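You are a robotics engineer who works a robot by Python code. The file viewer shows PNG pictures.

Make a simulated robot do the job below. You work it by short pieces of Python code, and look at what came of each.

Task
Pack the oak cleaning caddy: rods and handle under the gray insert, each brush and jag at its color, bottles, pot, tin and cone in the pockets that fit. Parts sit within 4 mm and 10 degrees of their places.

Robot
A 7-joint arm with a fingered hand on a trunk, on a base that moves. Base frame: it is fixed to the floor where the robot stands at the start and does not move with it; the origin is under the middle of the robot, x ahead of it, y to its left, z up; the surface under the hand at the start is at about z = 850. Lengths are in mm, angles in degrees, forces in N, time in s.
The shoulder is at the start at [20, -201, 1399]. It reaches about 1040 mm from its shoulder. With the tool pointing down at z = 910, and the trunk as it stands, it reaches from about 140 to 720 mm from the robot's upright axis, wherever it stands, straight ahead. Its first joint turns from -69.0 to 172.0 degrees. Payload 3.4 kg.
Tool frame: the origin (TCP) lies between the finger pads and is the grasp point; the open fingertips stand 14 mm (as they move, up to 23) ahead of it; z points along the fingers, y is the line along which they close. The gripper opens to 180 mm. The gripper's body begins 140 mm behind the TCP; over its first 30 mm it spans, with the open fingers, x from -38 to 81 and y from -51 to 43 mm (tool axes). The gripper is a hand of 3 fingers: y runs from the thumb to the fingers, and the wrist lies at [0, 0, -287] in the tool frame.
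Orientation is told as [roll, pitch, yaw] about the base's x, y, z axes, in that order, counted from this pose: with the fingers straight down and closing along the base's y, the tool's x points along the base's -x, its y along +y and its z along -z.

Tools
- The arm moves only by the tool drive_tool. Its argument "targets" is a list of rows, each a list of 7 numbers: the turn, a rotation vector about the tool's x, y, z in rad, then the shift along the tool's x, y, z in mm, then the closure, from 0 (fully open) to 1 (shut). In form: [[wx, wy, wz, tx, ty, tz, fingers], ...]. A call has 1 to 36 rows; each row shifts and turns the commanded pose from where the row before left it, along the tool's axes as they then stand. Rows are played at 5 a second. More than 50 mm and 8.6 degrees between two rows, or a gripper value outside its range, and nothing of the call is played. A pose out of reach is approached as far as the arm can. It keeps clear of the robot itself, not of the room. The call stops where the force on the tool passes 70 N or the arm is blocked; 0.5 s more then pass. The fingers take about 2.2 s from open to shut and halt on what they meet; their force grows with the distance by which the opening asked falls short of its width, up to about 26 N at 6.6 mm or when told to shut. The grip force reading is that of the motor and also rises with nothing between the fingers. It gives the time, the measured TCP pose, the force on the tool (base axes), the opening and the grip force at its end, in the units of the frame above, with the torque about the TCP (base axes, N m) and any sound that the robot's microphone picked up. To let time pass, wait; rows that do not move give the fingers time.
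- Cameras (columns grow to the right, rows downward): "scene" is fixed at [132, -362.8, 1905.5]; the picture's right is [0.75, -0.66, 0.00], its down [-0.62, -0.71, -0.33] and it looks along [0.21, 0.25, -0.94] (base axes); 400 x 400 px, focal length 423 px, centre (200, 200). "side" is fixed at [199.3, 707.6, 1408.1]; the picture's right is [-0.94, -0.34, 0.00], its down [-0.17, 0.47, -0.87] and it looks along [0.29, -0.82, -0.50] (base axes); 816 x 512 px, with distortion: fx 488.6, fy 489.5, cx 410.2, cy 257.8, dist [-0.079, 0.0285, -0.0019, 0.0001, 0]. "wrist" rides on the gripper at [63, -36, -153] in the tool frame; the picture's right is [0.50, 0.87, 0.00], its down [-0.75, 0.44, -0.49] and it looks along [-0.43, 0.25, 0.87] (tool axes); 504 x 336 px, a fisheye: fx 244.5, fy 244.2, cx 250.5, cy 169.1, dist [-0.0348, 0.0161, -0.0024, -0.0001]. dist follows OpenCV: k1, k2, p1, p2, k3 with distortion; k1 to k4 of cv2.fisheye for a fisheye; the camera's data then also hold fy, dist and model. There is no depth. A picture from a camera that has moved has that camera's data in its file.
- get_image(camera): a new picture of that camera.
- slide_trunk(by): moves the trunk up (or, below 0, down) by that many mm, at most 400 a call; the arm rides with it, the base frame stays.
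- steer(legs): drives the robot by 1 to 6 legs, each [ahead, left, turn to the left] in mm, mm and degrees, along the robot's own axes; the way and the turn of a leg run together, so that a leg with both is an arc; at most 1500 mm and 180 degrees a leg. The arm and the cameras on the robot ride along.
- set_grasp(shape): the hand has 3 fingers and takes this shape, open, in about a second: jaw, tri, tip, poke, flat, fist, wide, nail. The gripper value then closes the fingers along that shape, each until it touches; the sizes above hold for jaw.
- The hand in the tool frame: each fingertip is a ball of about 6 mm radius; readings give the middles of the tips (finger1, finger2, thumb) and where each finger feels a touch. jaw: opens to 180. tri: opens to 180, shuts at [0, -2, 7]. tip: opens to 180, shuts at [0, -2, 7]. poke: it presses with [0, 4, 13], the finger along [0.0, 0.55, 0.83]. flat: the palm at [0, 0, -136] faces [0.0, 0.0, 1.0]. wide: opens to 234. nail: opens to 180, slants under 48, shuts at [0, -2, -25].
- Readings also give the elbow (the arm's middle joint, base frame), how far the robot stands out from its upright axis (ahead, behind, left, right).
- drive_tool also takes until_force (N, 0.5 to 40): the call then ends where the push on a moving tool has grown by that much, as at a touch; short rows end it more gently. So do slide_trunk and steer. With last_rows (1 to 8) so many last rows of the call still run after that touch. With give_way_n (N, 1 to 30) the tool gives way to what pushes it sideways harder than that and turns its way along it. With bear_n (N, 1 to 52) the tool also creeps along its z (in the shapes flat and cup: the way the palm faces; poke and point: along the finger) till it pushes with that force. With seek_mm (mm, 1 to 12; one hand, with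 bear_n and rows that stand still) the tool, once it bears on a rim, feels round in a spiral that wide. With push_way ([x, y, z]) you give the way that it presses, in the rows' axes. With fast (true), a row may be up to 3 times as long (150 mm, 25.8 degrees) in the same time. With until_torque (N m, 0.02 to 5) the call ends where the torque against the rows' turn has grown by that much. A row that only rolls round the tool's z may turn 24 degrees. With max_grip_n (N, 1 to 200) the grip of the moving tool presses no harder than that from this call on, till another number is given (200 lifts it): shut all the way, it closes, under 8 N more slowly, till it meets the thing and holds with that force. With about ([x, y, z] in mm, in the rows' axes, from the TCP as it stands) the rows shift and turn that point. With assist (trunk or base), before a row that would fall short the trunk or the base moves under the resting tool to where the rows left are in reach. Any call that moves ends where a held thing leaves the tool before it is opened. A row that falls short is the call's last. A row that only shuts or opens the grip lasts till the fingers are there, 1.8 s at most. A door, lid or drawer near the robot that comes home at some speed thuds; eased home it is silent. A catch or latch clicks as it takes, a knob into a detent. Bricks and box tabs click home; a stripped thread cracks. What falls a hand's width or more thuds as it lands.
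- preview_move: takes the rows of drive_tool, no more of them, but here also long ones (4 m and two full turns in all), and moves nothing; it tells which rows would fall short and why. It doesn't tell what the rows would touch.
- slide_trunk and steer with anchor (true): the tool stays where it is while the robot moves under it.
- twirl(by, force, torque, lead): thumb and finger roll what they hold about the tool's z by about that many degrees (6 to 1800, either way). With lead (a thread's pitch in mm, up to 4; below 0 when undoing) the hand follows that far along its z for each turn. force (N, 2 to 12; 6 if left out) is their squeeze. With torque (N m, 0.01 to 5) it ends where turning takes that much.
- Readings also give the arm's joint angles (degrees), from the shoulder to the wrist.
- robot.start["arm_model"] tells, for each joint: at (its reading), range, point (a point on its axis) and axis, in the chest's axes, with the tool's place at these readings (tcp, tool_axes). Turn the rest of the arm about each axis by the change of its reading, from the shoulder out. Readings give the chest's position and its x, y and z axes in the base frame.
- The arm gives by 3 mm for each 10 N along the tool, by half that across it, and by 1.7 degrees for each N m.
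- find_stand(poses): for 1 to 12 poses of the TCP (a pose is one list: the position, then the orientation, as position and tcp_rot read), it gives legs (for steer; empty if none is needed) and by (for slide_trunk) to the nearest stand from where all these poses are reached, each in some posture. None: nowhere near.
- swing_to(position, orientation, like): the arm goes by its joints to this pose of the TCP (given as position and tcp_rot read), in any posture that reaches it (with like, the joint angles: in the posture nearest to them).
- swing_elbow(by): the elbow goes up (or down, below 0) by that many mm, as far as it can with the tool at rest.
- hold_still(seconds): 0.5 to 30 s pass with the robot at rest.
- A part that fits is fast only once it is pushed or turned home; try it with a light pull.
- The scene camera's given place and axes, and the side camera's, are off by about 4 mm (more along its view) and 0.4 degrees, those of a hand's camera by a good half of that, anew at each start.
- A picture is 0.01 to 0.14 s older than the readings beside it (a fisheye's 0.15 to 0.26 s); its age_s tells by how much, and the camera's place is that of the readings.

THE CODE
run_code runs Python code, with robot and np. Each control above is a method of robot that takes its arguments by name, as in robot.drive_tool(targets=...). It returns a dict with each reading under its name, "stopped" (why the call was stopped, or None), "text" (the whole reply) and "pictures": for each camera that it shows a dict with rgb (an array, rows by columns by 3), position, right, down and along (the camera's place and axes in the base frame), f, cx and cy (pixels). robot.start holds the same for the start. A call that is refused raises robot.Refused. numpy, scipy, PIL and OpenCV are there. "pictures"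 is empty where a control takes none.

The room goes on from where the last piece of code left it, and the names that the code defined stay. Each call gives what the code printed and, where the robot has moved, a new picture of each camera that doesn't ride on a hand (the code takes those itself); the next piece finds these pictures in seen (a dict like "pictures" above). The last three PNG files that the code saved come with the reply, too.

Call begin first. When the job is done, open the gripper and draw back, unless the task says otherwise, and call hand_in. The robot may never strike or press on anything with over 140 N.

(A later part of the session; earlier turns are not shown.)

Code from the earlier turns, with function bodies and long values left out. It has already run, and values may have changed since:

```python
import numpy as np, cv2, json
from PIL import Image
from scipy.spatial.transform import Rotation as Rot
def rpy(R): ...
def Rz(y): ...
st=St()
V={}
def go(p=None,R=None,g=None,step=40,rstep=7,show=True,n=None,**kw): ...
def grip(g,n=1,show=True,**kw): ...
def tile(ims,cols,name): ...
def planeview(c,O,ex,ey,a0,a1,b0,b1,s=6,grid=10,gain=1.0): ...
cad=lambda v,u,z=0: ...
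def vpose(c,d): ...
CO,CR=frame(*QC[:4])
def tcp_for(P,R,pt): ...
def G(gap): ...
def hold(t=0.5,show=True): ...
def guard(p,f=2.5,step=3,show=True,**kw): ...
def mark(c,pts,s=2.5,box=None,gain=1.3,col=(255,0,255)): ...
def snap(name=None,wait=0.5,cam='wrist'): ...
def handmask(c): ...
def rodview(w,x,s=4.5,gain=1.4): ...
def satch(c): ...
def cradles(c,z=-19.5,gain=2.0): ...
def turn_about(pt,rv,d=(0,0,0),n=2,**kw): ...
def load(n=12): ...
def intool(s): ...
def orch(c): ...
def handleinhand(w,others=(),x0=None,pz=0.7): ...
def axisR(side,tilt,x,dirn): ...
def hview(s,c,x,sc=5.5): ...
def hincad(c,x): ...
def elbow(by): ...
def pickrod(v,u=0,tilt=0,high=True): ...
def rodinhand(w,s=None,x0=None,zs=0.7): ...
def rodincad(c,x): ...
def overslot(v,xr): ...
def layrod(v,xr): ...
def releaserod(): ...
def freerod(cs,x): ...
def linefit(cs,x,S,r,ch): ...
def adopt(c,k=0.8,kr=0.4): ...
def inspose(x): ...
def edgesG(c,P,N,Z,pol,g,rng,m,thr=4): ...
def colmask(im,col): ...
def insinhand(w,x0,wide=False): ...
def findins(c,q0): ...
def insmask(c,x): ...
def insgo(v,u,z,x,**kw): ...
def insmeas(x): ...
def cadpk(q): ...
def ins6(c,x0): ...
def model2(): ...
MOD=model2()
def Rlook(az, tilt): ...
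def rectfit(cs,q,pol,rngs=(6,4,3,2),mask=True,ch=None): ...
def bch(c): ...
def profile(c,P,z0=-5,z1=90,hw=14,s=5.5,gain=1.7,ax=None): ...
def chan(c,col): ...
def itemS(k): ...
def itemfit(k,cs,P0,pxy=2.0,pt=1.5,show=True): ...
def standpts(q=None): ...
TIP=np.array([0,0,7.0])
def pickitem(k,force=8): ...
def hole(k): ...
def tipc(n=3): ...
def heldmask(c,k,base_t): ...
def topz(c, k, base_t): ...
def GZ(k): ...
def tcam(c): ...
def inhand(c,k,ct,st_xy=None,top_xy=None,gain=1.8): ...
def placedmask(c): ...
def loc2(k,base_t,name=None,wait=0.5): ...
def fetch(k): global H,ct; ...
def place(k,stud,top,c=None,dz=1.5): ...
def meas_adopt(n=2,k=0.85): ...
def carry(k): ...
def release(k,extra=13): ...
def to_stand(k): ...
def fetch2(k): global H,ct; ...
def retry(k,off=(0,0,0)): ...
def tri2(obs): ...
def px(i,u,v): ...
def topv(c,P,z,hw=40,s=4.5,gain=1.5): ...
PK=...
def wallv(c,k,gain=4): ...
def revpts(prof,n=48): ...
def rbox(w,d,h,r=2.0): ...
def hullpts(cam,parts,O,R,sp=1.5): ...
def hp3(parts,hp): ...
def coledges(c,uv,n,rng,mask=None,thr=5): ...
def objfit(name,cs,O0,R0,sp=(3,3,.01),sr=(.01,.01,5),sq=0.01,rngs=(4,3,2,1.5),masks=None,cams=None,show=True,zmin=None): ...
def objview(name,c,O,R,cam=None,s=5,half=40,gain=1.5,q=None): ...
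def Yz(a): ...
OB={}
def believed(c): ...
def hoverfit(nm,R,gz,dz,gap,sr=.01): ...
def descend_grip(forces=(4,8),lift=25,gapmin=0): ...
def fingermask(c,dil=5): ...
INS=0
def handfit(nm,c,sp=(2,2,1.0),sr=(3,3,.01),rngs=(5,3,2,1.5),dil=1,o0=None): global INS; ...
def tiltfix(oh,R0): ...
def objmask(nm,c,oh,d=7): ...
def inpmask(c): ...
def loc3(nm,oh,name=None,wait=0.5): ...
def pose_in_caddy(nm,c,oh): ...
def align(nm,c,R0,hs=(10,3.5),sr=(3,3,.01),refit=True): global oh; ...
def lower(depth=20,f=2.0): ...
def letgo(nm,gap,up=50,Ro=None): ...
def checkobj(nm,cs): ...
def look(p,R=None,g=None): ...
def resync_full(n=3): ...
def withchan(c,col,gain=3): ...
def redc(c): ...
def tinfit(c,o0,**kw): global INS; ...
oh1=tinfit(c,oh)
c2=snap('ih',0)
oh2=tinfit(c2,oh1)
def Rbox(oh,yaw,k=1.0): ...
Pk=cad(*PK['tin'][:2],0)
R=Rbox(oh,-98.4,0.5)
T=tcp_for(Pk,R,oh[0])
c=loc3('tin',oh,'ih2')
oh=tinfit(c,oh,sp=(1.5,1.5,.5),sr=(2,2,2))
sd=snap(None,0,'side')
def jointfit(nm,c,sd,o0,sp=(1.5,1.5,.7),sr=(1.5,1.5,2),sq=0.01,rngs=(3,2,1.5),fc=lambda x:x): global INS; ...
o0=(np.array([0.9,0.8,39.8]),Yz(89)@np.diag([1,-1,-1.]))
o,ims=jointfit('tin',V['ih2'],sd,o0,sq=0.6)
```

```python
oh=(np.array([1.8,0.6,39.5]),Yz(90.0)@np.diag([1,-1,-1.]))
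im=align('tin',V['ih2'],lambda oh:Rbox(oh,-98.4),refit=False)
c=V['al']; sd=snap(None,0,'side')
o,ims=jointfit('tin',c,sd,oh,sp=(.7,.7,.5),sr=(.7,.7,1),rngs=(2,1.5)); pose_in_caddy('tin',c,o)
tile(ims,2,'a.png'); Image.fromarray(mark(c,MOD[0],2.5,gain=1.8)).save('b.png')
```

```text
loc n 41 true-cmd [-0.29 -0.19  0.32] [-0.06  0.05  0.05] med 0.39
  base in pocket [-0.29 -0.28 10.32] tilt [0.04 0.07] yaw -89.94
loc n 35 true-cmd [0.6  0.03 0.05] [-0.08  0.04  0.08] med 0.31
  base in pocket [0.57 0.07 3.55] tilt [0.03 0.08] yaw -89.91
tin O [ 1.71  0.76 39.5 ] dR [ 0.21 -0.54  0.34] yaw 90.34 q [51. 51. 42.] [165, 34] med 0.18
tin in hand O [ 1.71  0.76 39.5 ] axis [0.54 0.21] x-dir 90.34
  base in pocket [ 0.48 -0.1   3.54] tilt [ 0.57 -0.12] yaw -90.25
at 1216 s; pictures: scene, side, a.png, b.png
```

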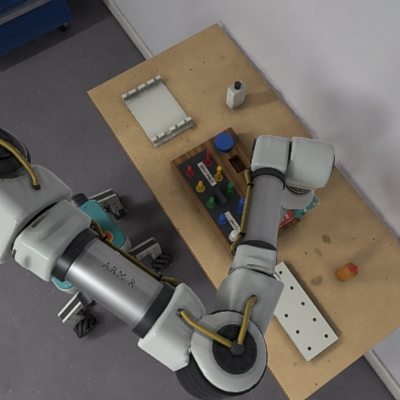

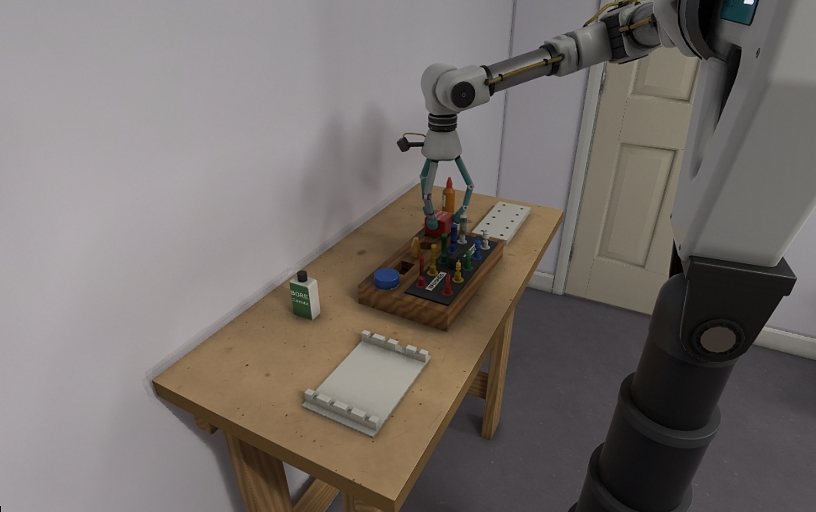

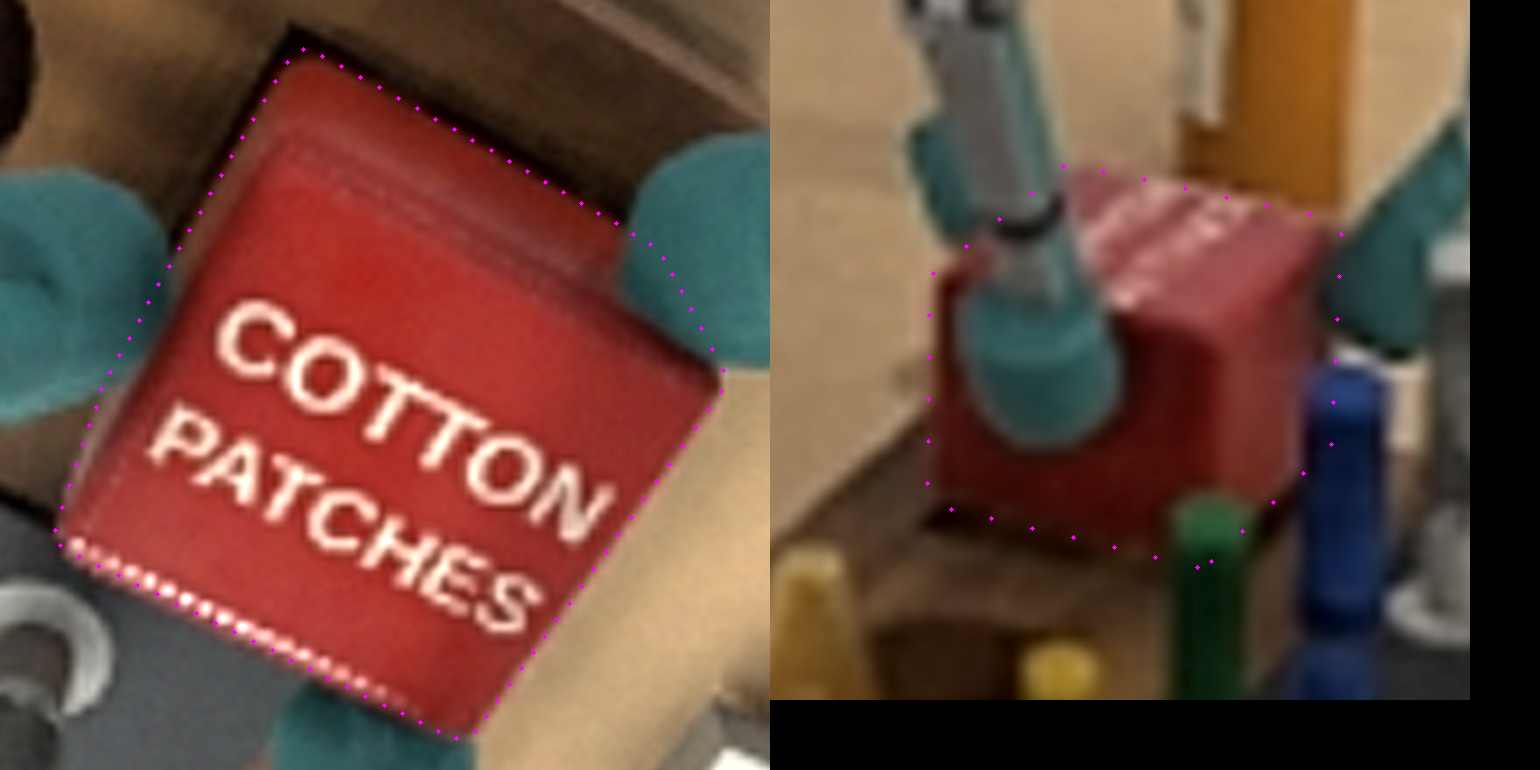

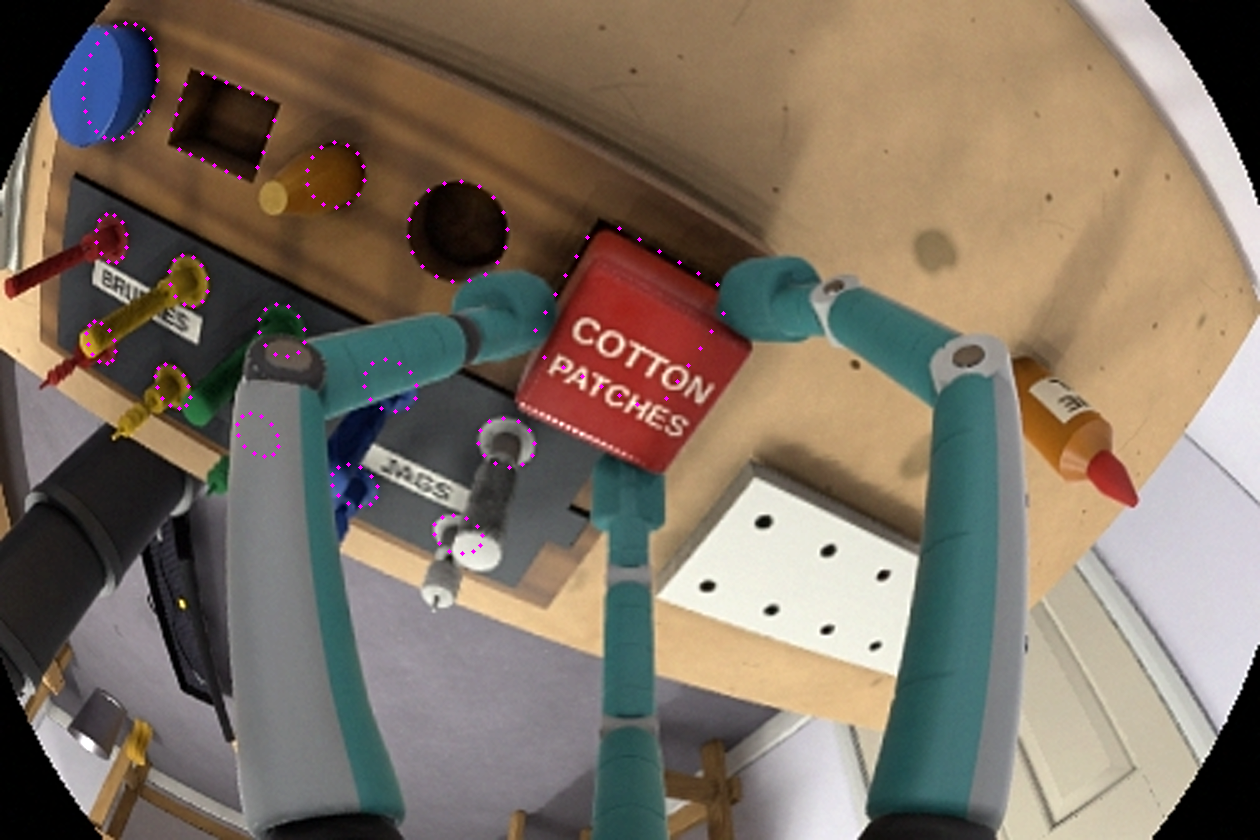

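```python
tile(lower(19.8),2,'a.png')
```

```text
guard free cp [ 471.2 -257.2  915.8] left 0.0 F [-0.5, 0.9, -0.4] touch [[26.8, 17.8, 7.2], [-24.7, 17.5, 6.4], [-0.7, -24.0, 7.5]]
   915.8 [0.52, -0.17, -0.32]
   915.1 [-0.09, 0.27, -0.34]
   914.4 [0.1, 0.69, 0.08]
   913.7 [-0.5, -0.17, -0.23]
   913.0 [0.51, -0.12, 1.2]
 hold [471.0, -256.9, 914.1] [0.2, -0.1, 171.7] F [0.59, -0.16, 1.45] T [-0.01, 0.01, 0.02] gap 52.7 gf 9.3 tips [[31.3, 17.8, 6.7], [-28.2, 16.6, 7.3], [-0.3, -28.6, 7.0]] touch [[27.2, 18.5, 7.3], [-24.7, 17.2, 7.4], [0.4, -24.5, 6.8]] 
loc n 45 true-cmd [-0.3   0.14  0.34] [-0.12  0.05  0.11] med 0.28
  base in pocket [ -0.34   0.01 -20.76] tilt [0.04 0.12] yaw -89.88
at 1225 s; pictures: scene, side, a.png
```

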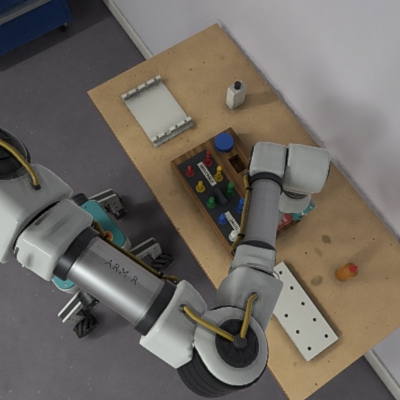

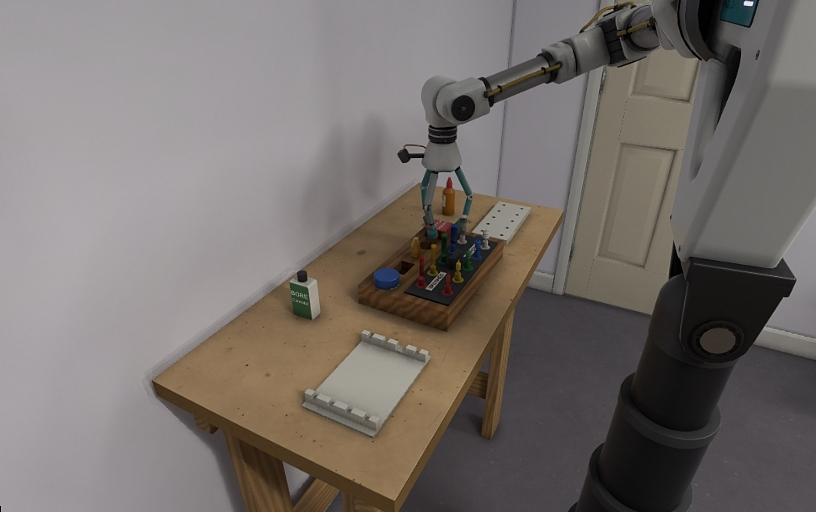

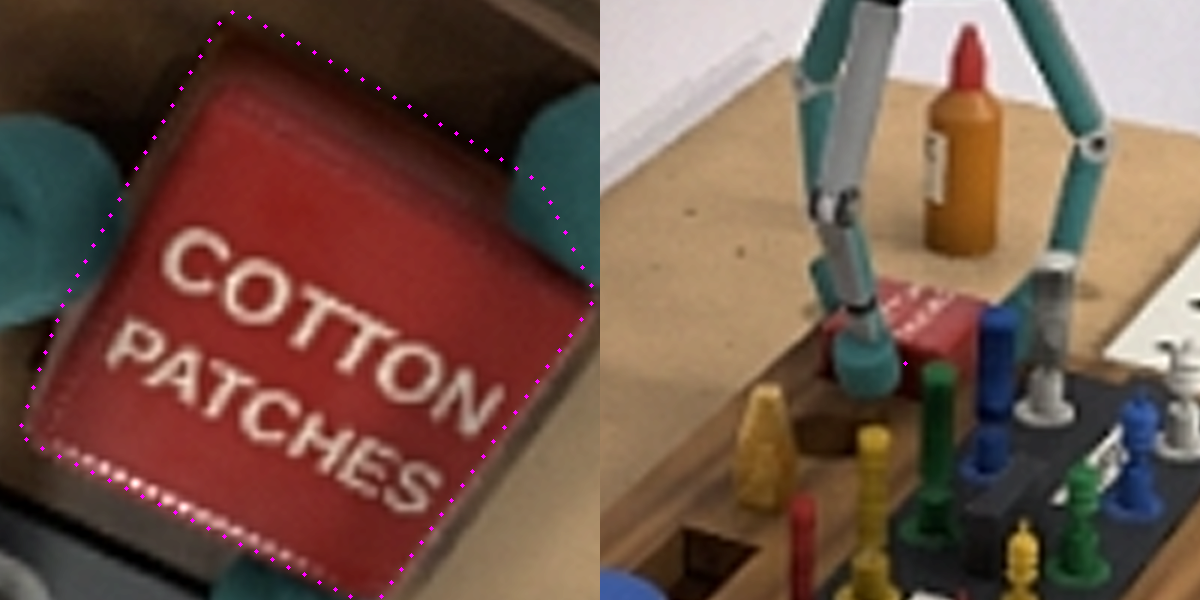

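```python
go(st.cp+[0,0,1.0],show=False)
grip(G(60),1,show=False); hold()
go(st.cp+[0,0,2.5],g=G(66),n=2,show=False); hold()
letgo('tin',75,55,Yz(-98.4))
go(st.cp+[0,0,40],show=False)
ca=look([500,-230,1015],Rz(-140),G(100)); cb=look([520,-140,1015],Rz(-96)); adopt(cb,0.9,0.6)
ims=checkobj('tin',[ca,cb])
O,Ro=OB['bore']
TIP0=np.array(TIP,float)
go([600,70,1015],Rz(-96.1),G(62),show=False)
TIP=np.array([0,5.0,7])
ims+=hoverfit('bore',Rz(-96.1),69,45,62,sr=3)
tile(ims,2,'a.png')
```

```text
hold [472.2, -257.8, 913.1] [0.1, -0.1, 171.7] F [0.13, -0.47, -0.08] T [0.0, -0.02, 0.0] gap 61.0 gf 0.0 tips [[31.7, 19.1, 6.7], [-32.7, 17.9, 7.3], [0.1, -35.7, 7.4]] touch [[26.6, 19.5, 6.2], None, None] 
 hold [471.4, -255.7, 916.3] [0.1, -0.1, 171.7] F [-0.11, -0.28, -0.06] T [0.02, -0.01, 0.0] gap 64.9 gf 0.0 tips [[34.5, 20.4, 7.1], [-34.3, 19.7, 7.1], [-0.6, -38.6, 8.2]] touch None 
 hold [471.3, -255.7, 916.2] [0.1, -0.1, 171.7] F [0.0, -0.07, -0.05] T [0.04, -0.02, -0.01] gap 74.5 gf 0.1 tips [[38.0, 22.0, 7.5], [-38.0, 22.3, 6.8], [0.3, -44.1, 8.2]] touch None 
 guard free cp [ 471.2 -257.2  971.5] left 0.0 F [0.0, 0.2, -0.1] touch None
loc n 27 true-cmd [-0.29  0.29  0.34] [-0.09 -0.   -0.12] med 0.16
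loc n 38 true-cmd [1.23 0.32 0.66] [ 0.03 -0.14 -0.11] med 0.31
tin base [ -0.19   1.29 -17.89] tilt [-0.51  1.38] yaw -89.94
bore O [635.7  69.1 850. ] dR [ 0.    0.   -0.21] yaw -6.34 q [44.71 28.6  78.8   8.7  93.56] [147] med 0.4
shift [ 0.25 -0.63  0.  ]
at 1243 s; pictures: scene, side, a.png
```

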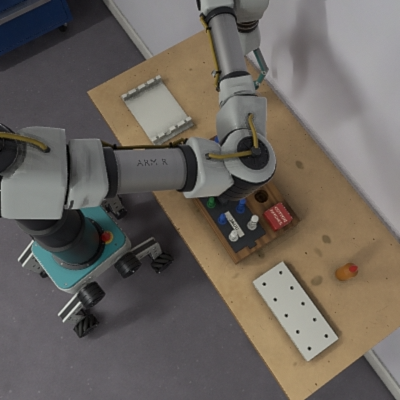

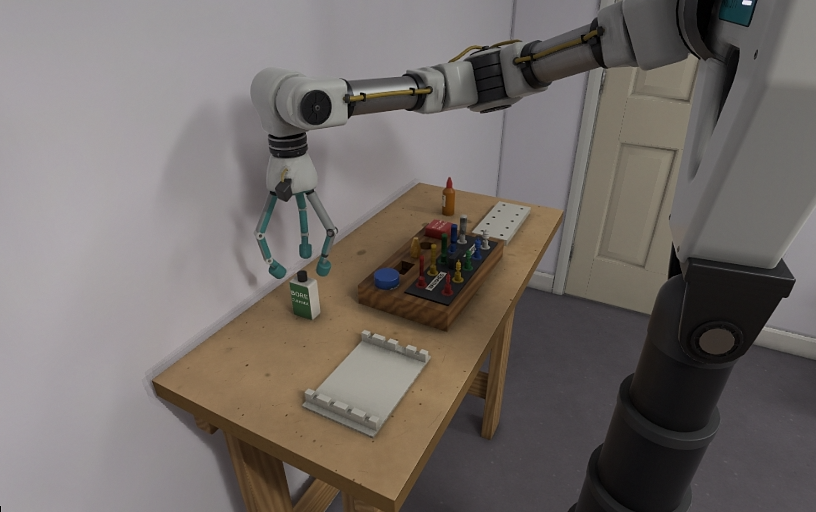

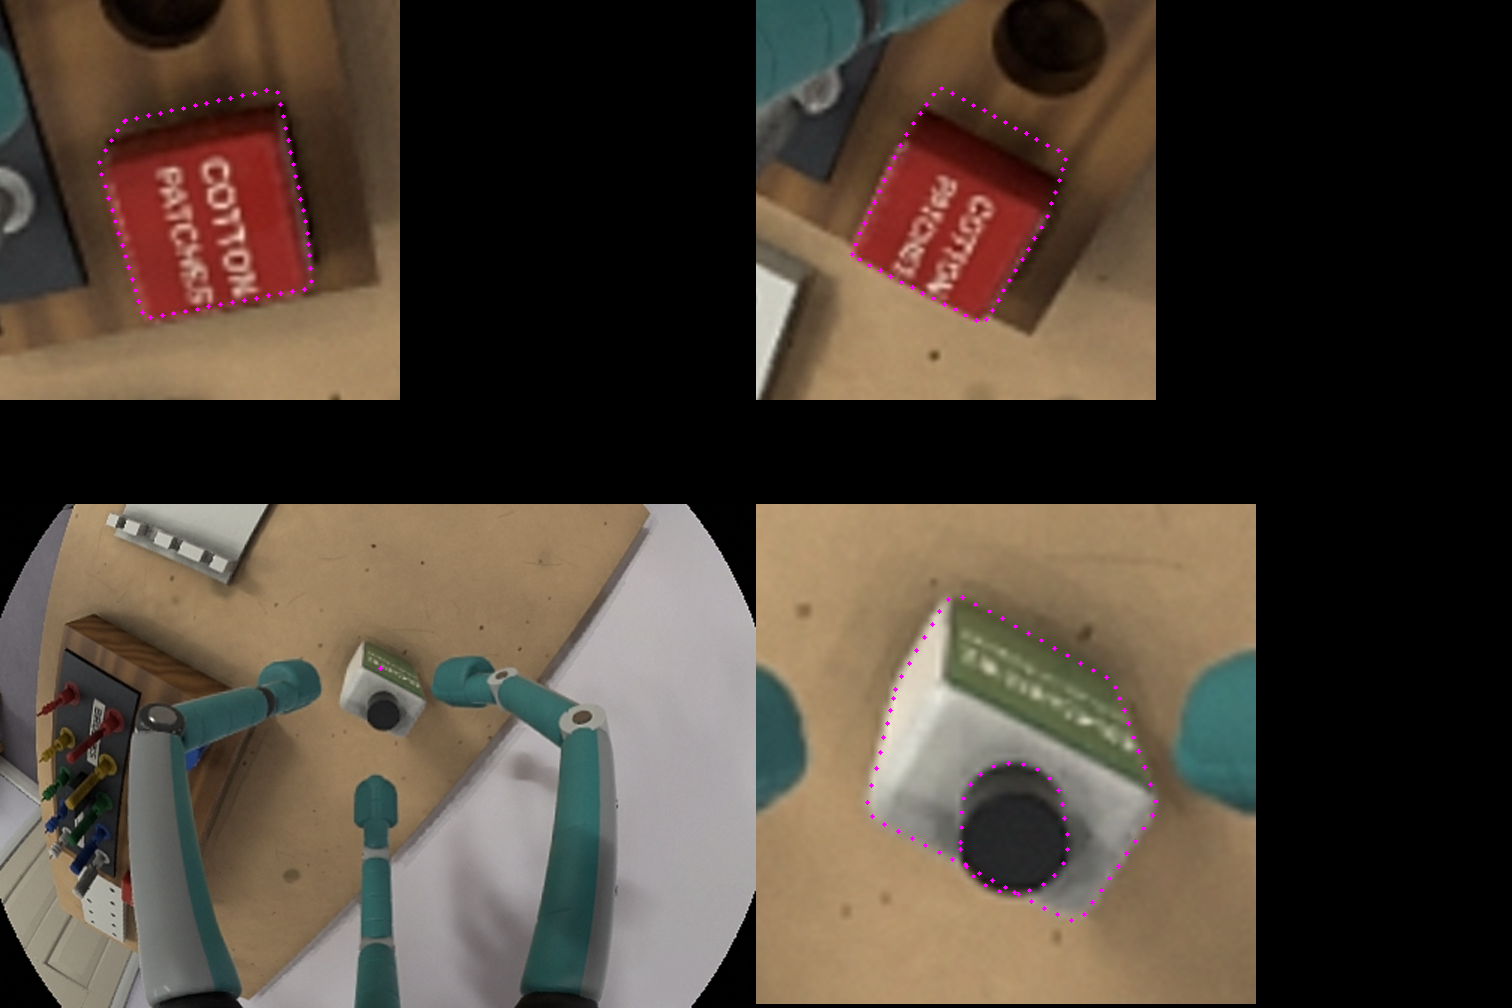

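```python
ims=descend_grip((3,6,10))
guard(st.cp+[0,0,6],5,2); load(3); hold()
c=snap('ih',0); sd=snap(None,0,'side'); c['lp'],c['lR']=vpose(c,np.zeros(6))
oh,im2=jointfit('bore',c,sd,st.oh,sp=(2,2,.7),sr=(2,2,2))
tile(ims,2,'a.png'); tile(im2,2,'b.png')
```

```text
guard free cp [630.7  69.6 932. ] left 0.0 F [0.0, -0.2, 0.4] touch None
meas-cmd [ 0.5 -0.4  0.1]
 guard free cp [630.7  69.6 926. ] left 0.0 F [0.2, 0.3, -0.4] touch None
 hold [632.6, 69.8, 926.1] [0.2, -0.2, -96.2] F [-0.07, 0.26, -0.18] T [0.0, 0.02, -0.02] gap 32.7 gf 2.6 tips [[20.1, 11.3, 7.1], [-19.5, 11.2, 7.5], [0.3, -20.8, 7.6]] touch [[14.9, 10.1, 7.5], [-15.9, 10.6, 7.4], [0.3, -17.8, 7.2]] 
 hold [632.6, 69.9, 925.9] [0.2, -0.2, -96.2] F [0.03, -0.09, -0.14] T [0.0, 0.03, -0.02] gap 32.1 gf 6.1 tips [[19.4, 10.9, 7.8], [-19.1, 10.3, 7.4], [0.5, -20.0, 7.9]] touch [[15.2, 11.2, 7.1], [-15.5, 10.6, 7.2], [0.2, -15.8, 6.8]] 
 hold [632.6, 69.8, 925.9] [0.2, -0.2, -96.2] F [-0.04, 0.0, 0.28] T [-0.02, 0.03, -0.01] gap 31.0 gf 9.6 tips [[19.4, 10.9, 7.8], [-19.2, 12.1, 7.2], [0.6, -18.9, 7.0]] touch [[14.4, 11.1, 7.6], [-15.0, 12.4, 7.6], [-0.4, -15.3, 6.7]] 
 guard free cp [630.7  69.6 932. ] left 0.0 F [-1.0, -0.5, -1.4] touch [[15.1, 10.7, 7.0], [-14.8, 11.3, 7.1], [0.4, -15.2, 7.3]]
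 load F [-0.03  0.11 -1.03] T [-0.01   0.003 -0.013] +- [0.017 0.014 0.005]
 hold [633.4, 69.6, 930.7] [0.2, -0.2, -96.2] F [-0.21, 0.59, -0.47] T [-0.01, -0.02, -0.01] gap 31.4 gf 9.9 tips [[19.4, 10.9, 7.8], [-19.2, 12.1, 7.2], [0.6, -18.9, 7.0]] touch [[14.7, 10.7, 7.4], [-14.4, 12.2, 7.0], [-0.4, -15.0, 7.7]] 
bore O [ 0.59  6.86 75.72] dR [ 1.1   0.53 -0.22] yaw 89.96 q [44.71 28.6  78.79  8.7  93.56] [146, 69] med 0.37
bore in hand O [ 0.59  6.86 75.72] axis [-0.63  1.2 ] x-dir 89.96
at 1257 s; pictures: scene, side, a.png, b.png
```

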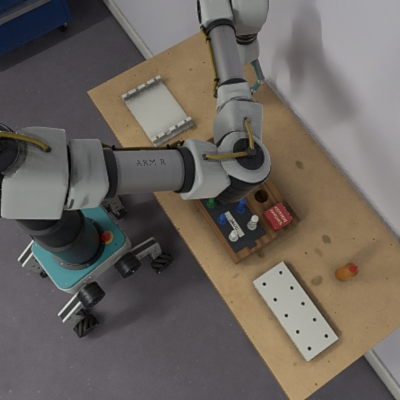

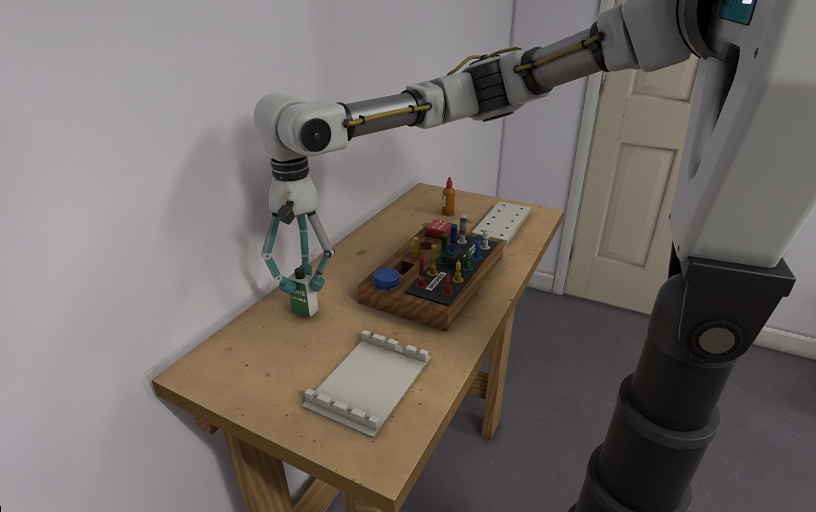

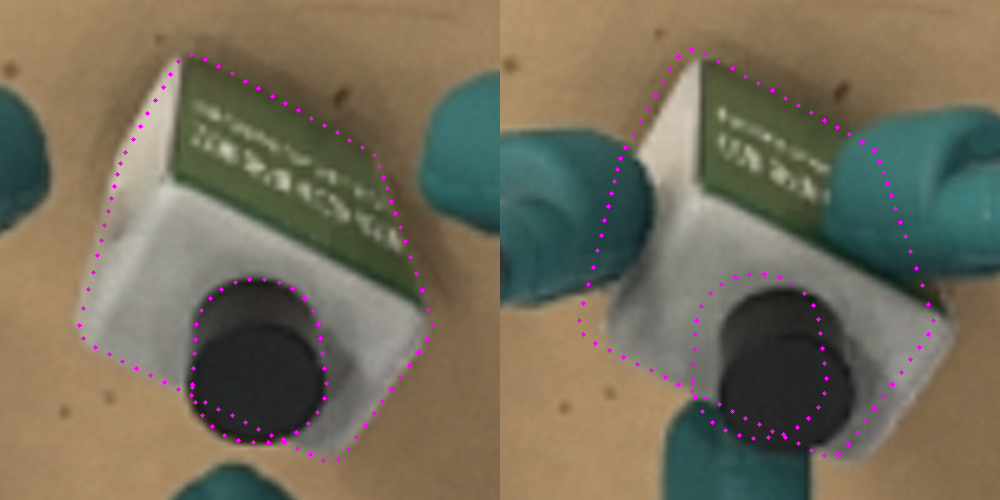

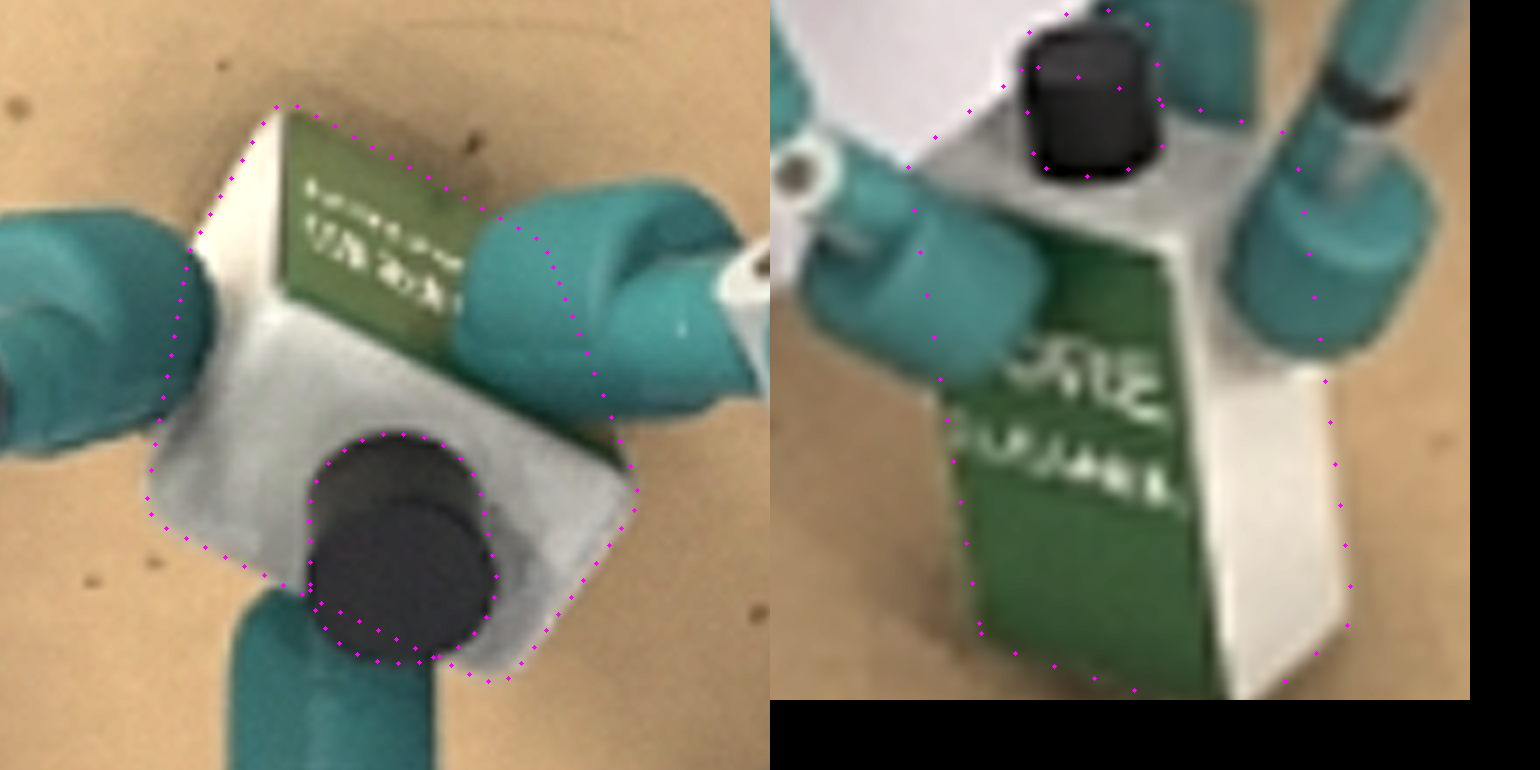

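```python
TIP=TIP0.copy()
go(st.cp+[0,0,40],step=10,show=False); go([600,55,1025],step=18,show=False)
Pk=cad(*PK['bore'][:2],0); R=Rbox(oh,81.6); print(rpy(R)); T=tcp_for(Pk,R,oh[0])
go([560,-30,1025],R,step=20,rstep=5,show=False); go([T[0],T[1],1022],step=18,show=False); go(T+[0,0,25],step=10)
c=loc3('bore',oh,'ih2'); sd=snap(None,0,'side')
oh,ims=jointfit('bore',c,sd,oh,sp=(1.5,1.5,.5),sr=(1.5,1.5,1.5)); pose_in_caddy('bore',c,oh)
tile(ims,2,'a.png'); Image.fromarray(mark(c,MOD[0],2.5,gain=1.6)).save('b.png')
```

```text
[ 1.19857253 -0.62521136 -8.43791365]
t 1266.3 p [497.0, -94.8, 994.3] rot [1.0, -0.4, -8.6] res [ 0.5 -0.1 -0.9 -0.2  0.3 -0.2] F [-0.4, 0.0, -1.3] gap 30.4 gf 10.4  {'touch': [[14.2, 11.5, 7.3], [-14.9, 11.6, 6.6], [0.4, -13.8, 7.4]]}
loc n 34 true-cmd [ 0.22  0.56 -0.58] [-0.03  0.13 -0.19] med 0.13
bore O [ 0.44  7.39 75.43] dR [ 0.14 -0.28 -0.74] yaw 89.23 q [44.71 28.6  78.8   8.7  93.56] [154, 79] med 0.27
bore in hand O [ 0.44  7.39 75.43] axis [-0.33  1.34] x-dir 89.23
  base in pocket [ 0.16  1.04 24.72] tilt [-0.18  0.19] yaw 90.55
at 1267 s; pictures: scene, side, a.png, b.png
```

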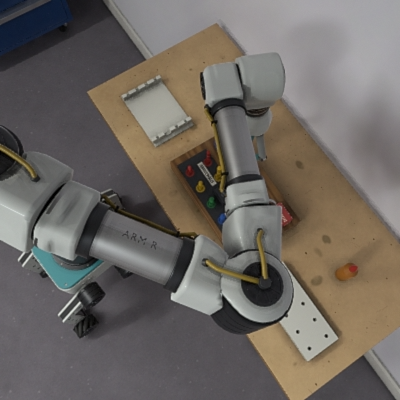

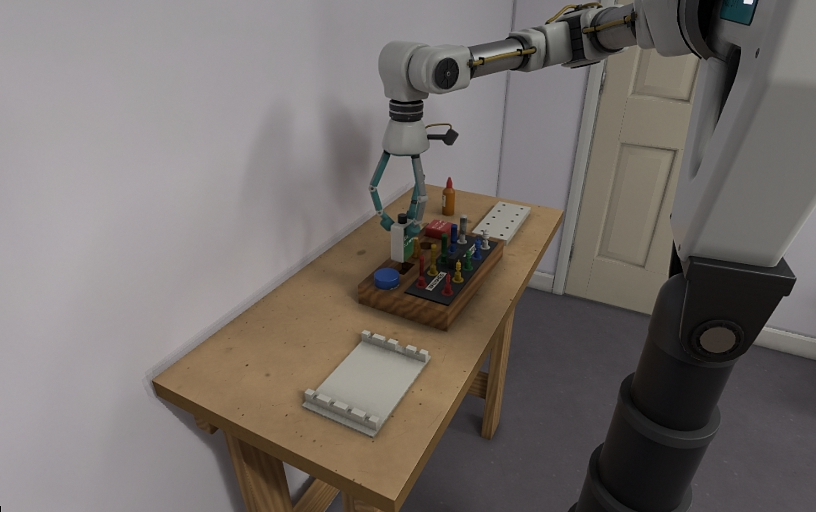

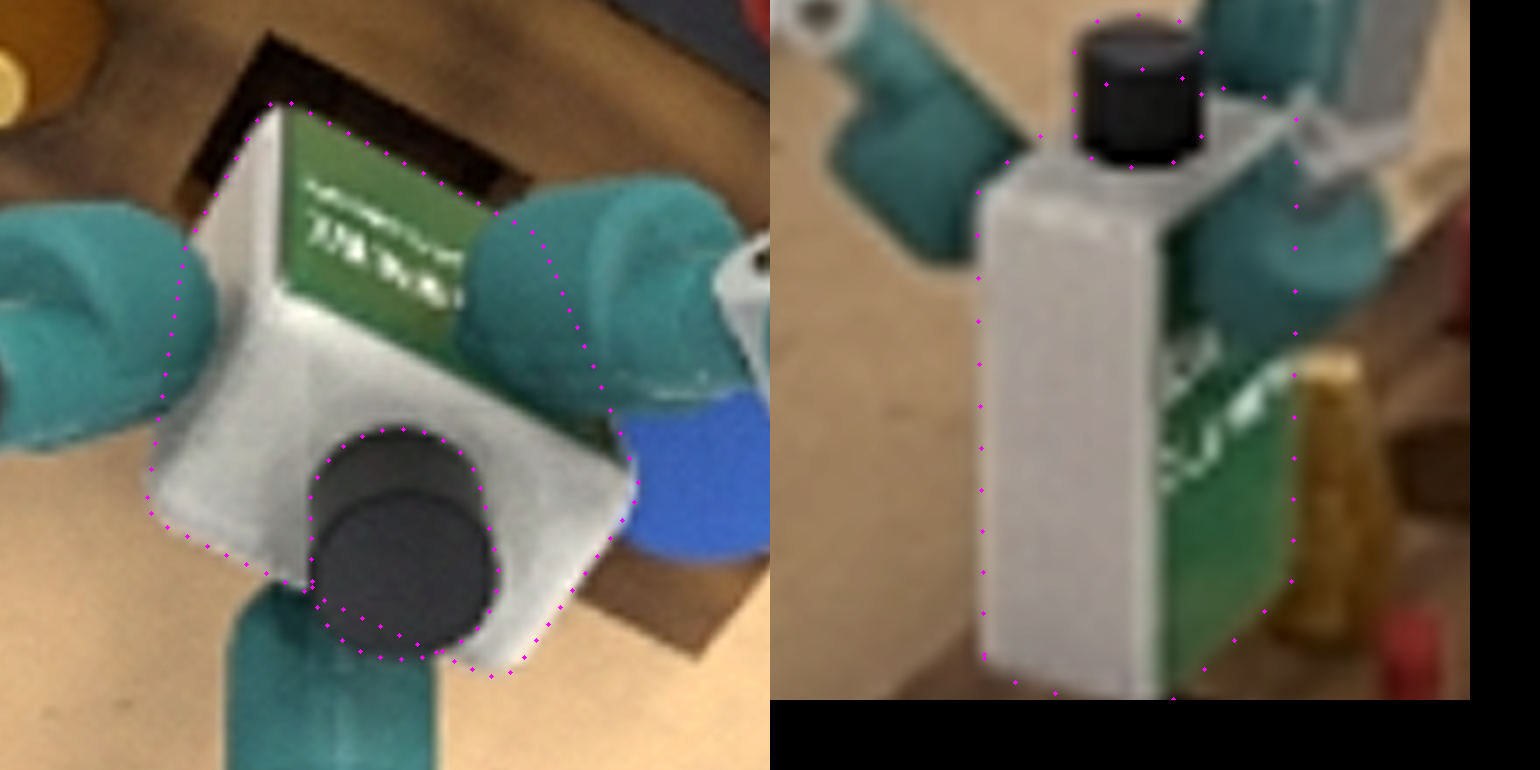

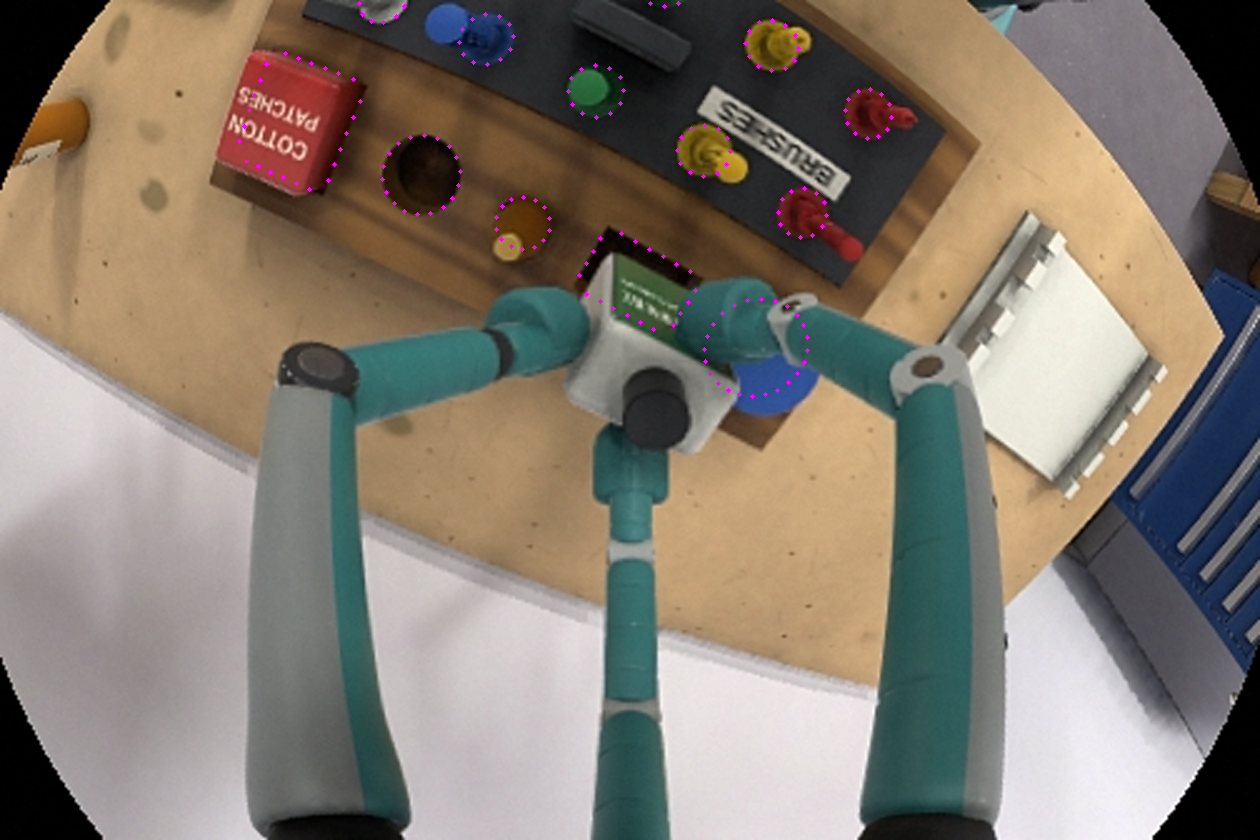

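```python
im=align('bore',V['ih2'],lambda oh:Rbox(oh,81.6),refit=False)
tile([im]+lower(19.8),3,'a.png')
```

```text
loc n 39 true-cmd [ 0.33 -0.69  0.86] [-0.15  0.01  0.01] med 0.18
  base in pocket [ 0.44 -0.83 10.84] tilt [-0.01  0.15] yaw 90.02
loc n 43 true-cmd [-0.11  0.16  0.79] [-0.08  0.04  0.01] med 0.24
  base in pocket [-0.17  0.04  4.27] tilt [0.03 0.08] yaw 90.02
 guard STOP cp [496.6 -95.4 969.3] left 17.7 F [-0.3, 0.5, -0.4] touch [[15.0, 11.8, 6.6], [-14.7, 11.8, 7.5], [-0.3, -13.7, 7.5]]
 hold [497.0, -94.9, 969.2] [1.2, -0.3, -9.2] F [-0.56, -0.1, -0.63] T [-0.01, 0.02, -0.01] gap 30.2 gf 10.2 tips [[19.2, 12.1, 6.6], [-19.2, 12.1, 7.2], [0.3, -18.4, 6.7]] touch [[14.8, 13.4, 7.4], [-15.7, 12.1, 6.4], [-0.3, -14.0, 7.0]] 
loc n 43 true-cmd [1.02 0.07 0.27] [-0.07  0.01  0.01] med 0.13
  base in pocket [ 1.    0.12 -0.29] tilt [-0.    0.08] yaw 90.02
at 1273 s; pictures: scene, side, a.png
```

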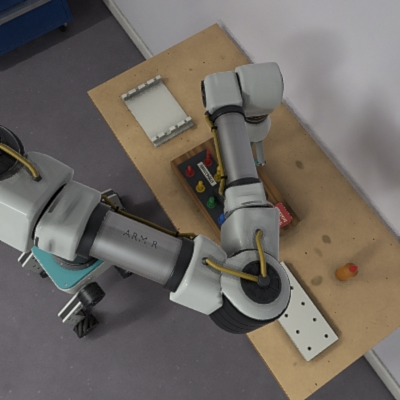

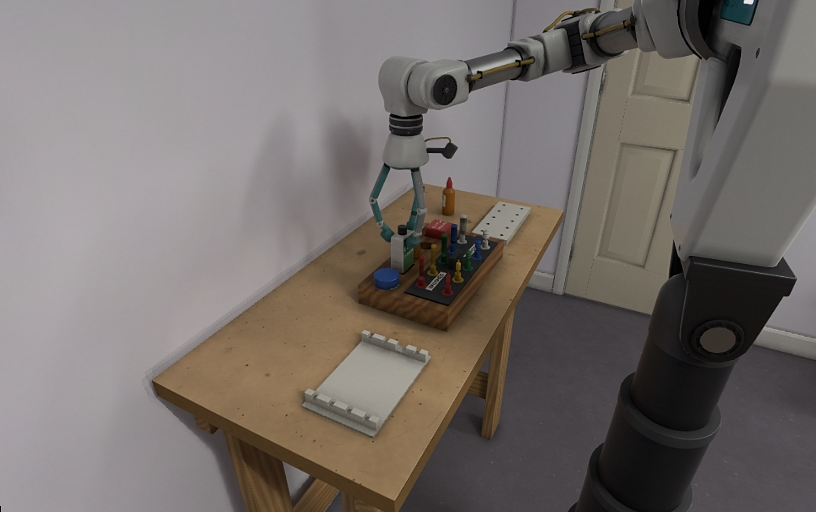

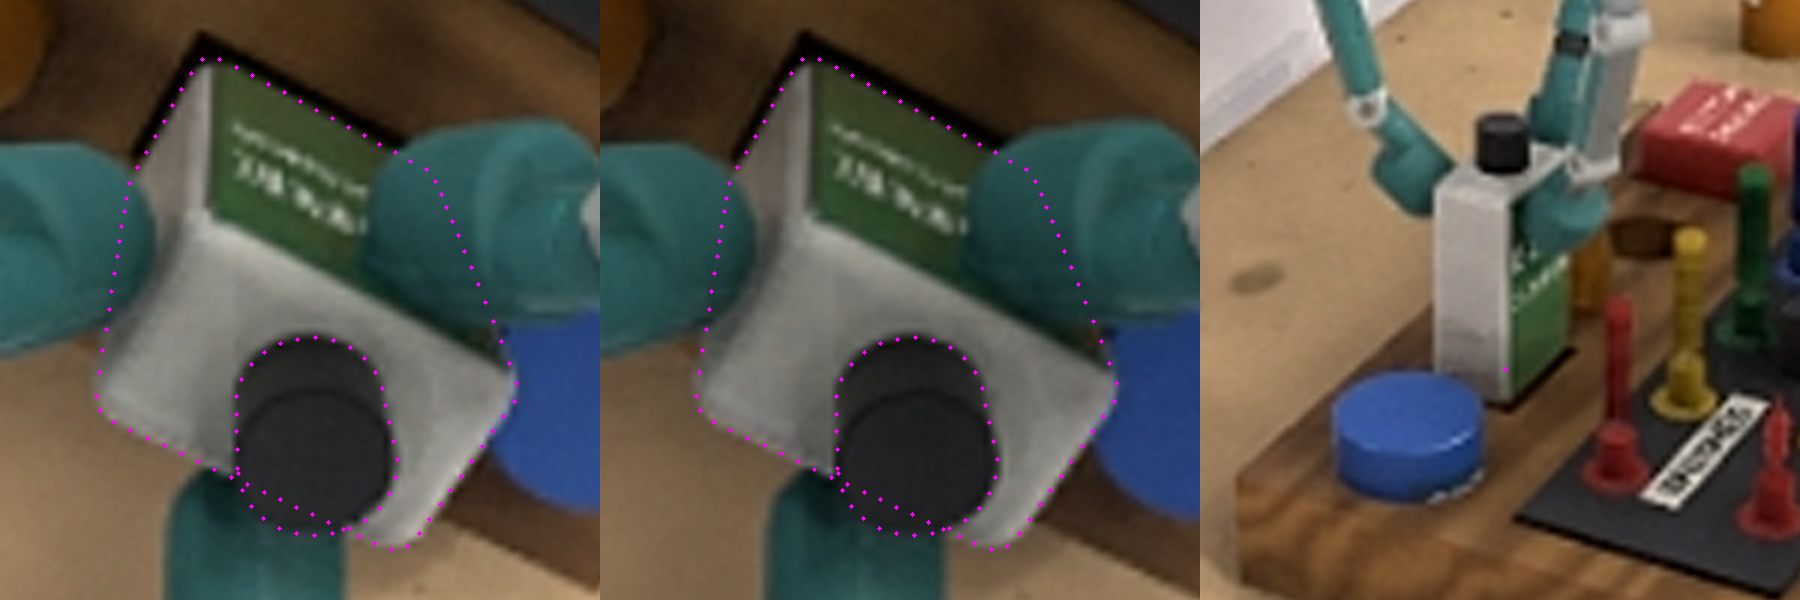

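```python
adopt(V['lo'],1.0)
go(st.cp+[0,0,2.0],show=False)
c=loc3('bore',oh,'al'); sd=snap(None,0,'side')
oh,ims=jointfit('bore',c,sd,oh,sp=(1,1,.4),sr=(1,1,1),rngs=(2,1.5)); pose_in_caddy('bore',c,oh)
im=align('bore',c,lambda oh:Rbox(oh,81.6),hs=(2.0,),refit=False)
c=V['al']
im2=planeview(c['cal'],cad(*PK['bore'][:2],0),CR[:,1],CR[:,0],-32,32,-24,24,11,5,2.2)
tile([im,im2],2,'a.png')
```

```text
loc n 44 true-cmd [-0.42 -0.01  0.35] [-0.08  0.04 -0.02] med 0.15
bore O [ 0.41  7.61 75.34] dR [-0.23 -0.11  0.19] yaw 89.42 q [44.71 28.61 78.8   8.7  93.56] [155, 73] med 0.27
bore in hand O [ 0.41  7.61 75.34] axis [-0.22  1.11] x-dir 89.42
  base in pocket [0.57 0.22 2.15] tilt [-0.08 -0.12] yaw 89.79
loc n 44 true-cmd [ 0.07  0.39 -0.54] [ 0.07 -0.04 -0.15] med 0.21
  base in pocket [0.07 0.5  1.47] tilt [-0.02 -0.08] yaw 89.85
at 1275 s; pictures: scene, side, a.png
```

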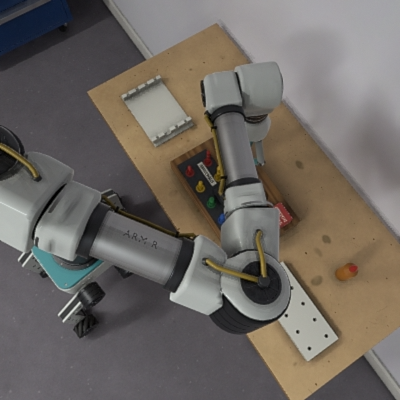

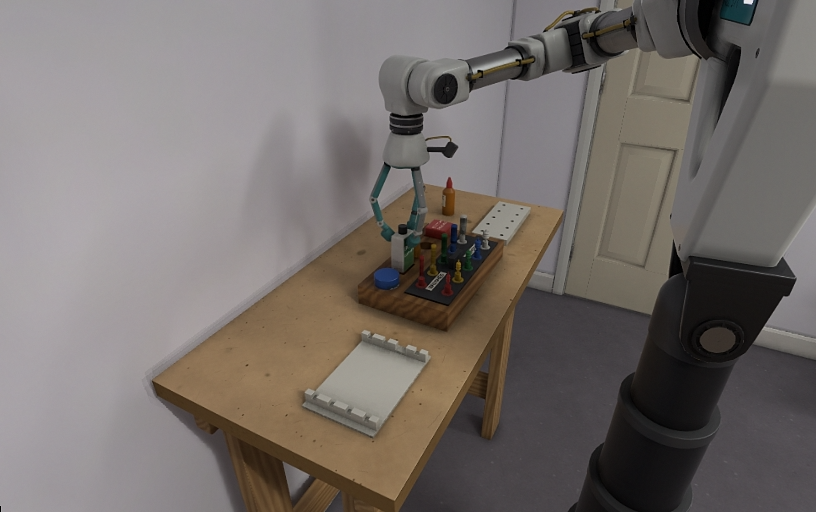

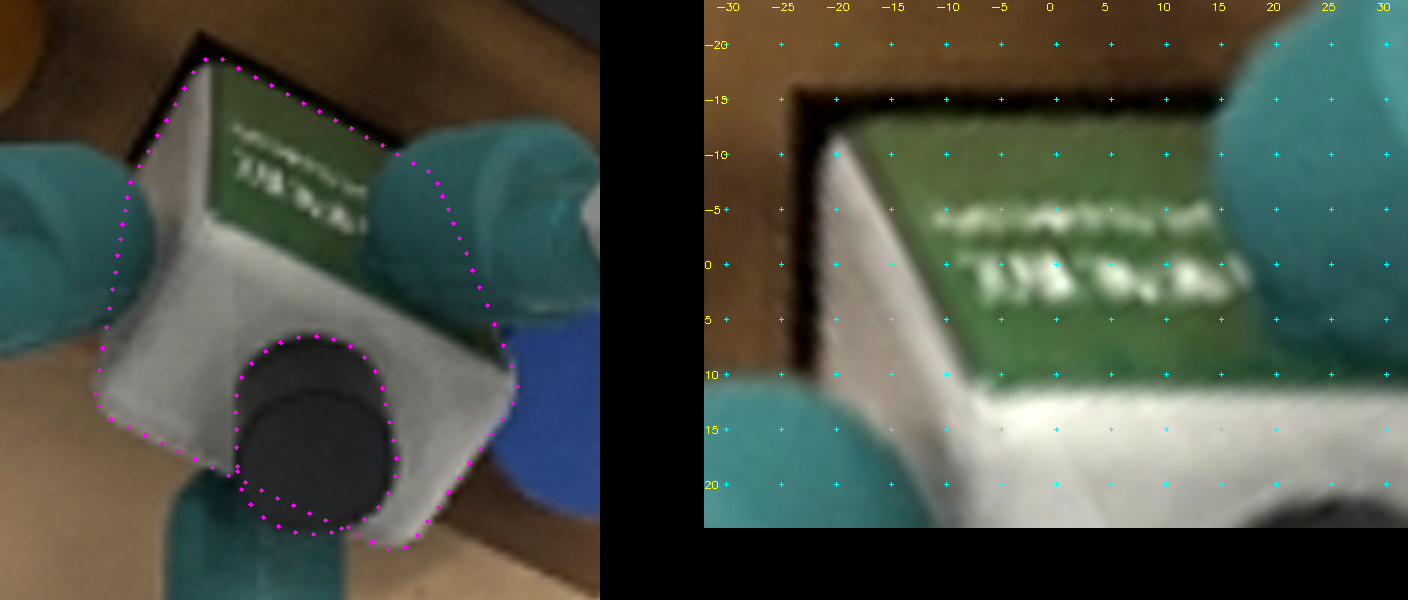

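```python
nm,T,R=st.al; st.al=(nm,T+CR@[-0.6,-0.2,0],R)
tile(lower(19.8),2,'a.png')
```

```text
guard free cp [496.1 -95.5 951.5] left 0.0 F [0.0, 0.4, -1.8] touch [[14.6, 12.3, 6.3], [-15.9, 11.2, 7.1], [0.6, -13.4, 6.8]]
   951.5 [-0.23, -0.05, -0.43]
   950.8 [-0.2, -0.06, -0.97]
   950.1 [0.06, -0.39, -0.86]
   949.4 [-0.02, 0.29, 0.59]
   948.7 [0.59, 0.0, 2.09]
 hold [496.9, -95.1, 949.4] [1.1, -0.4, -9.3] F [0.96, -0.05, 2.47] T [0.0, 0.02, 0.01] gap 30.3 gf 9.5 tips [[19.2, 12.1, 6.6], [-19.2, 12.1, 7.2], [0.3, -18.4, 6.7]] touch [[15.7, 12.0, 7.0], [-14.8, 11.9, 7.0], [-0.3, -13.7, 7.1]] 
loc n 56 true-cmd [-0.39  0.24  0.15] [ 0.01 -0.06 -0.19] med 0.21
  base in pocket [ -0.91   0.01 -20.94] tilt [-0.06 -0.02] yaw 89.82
at 1284 s; pictures: scene, side, a.png
```

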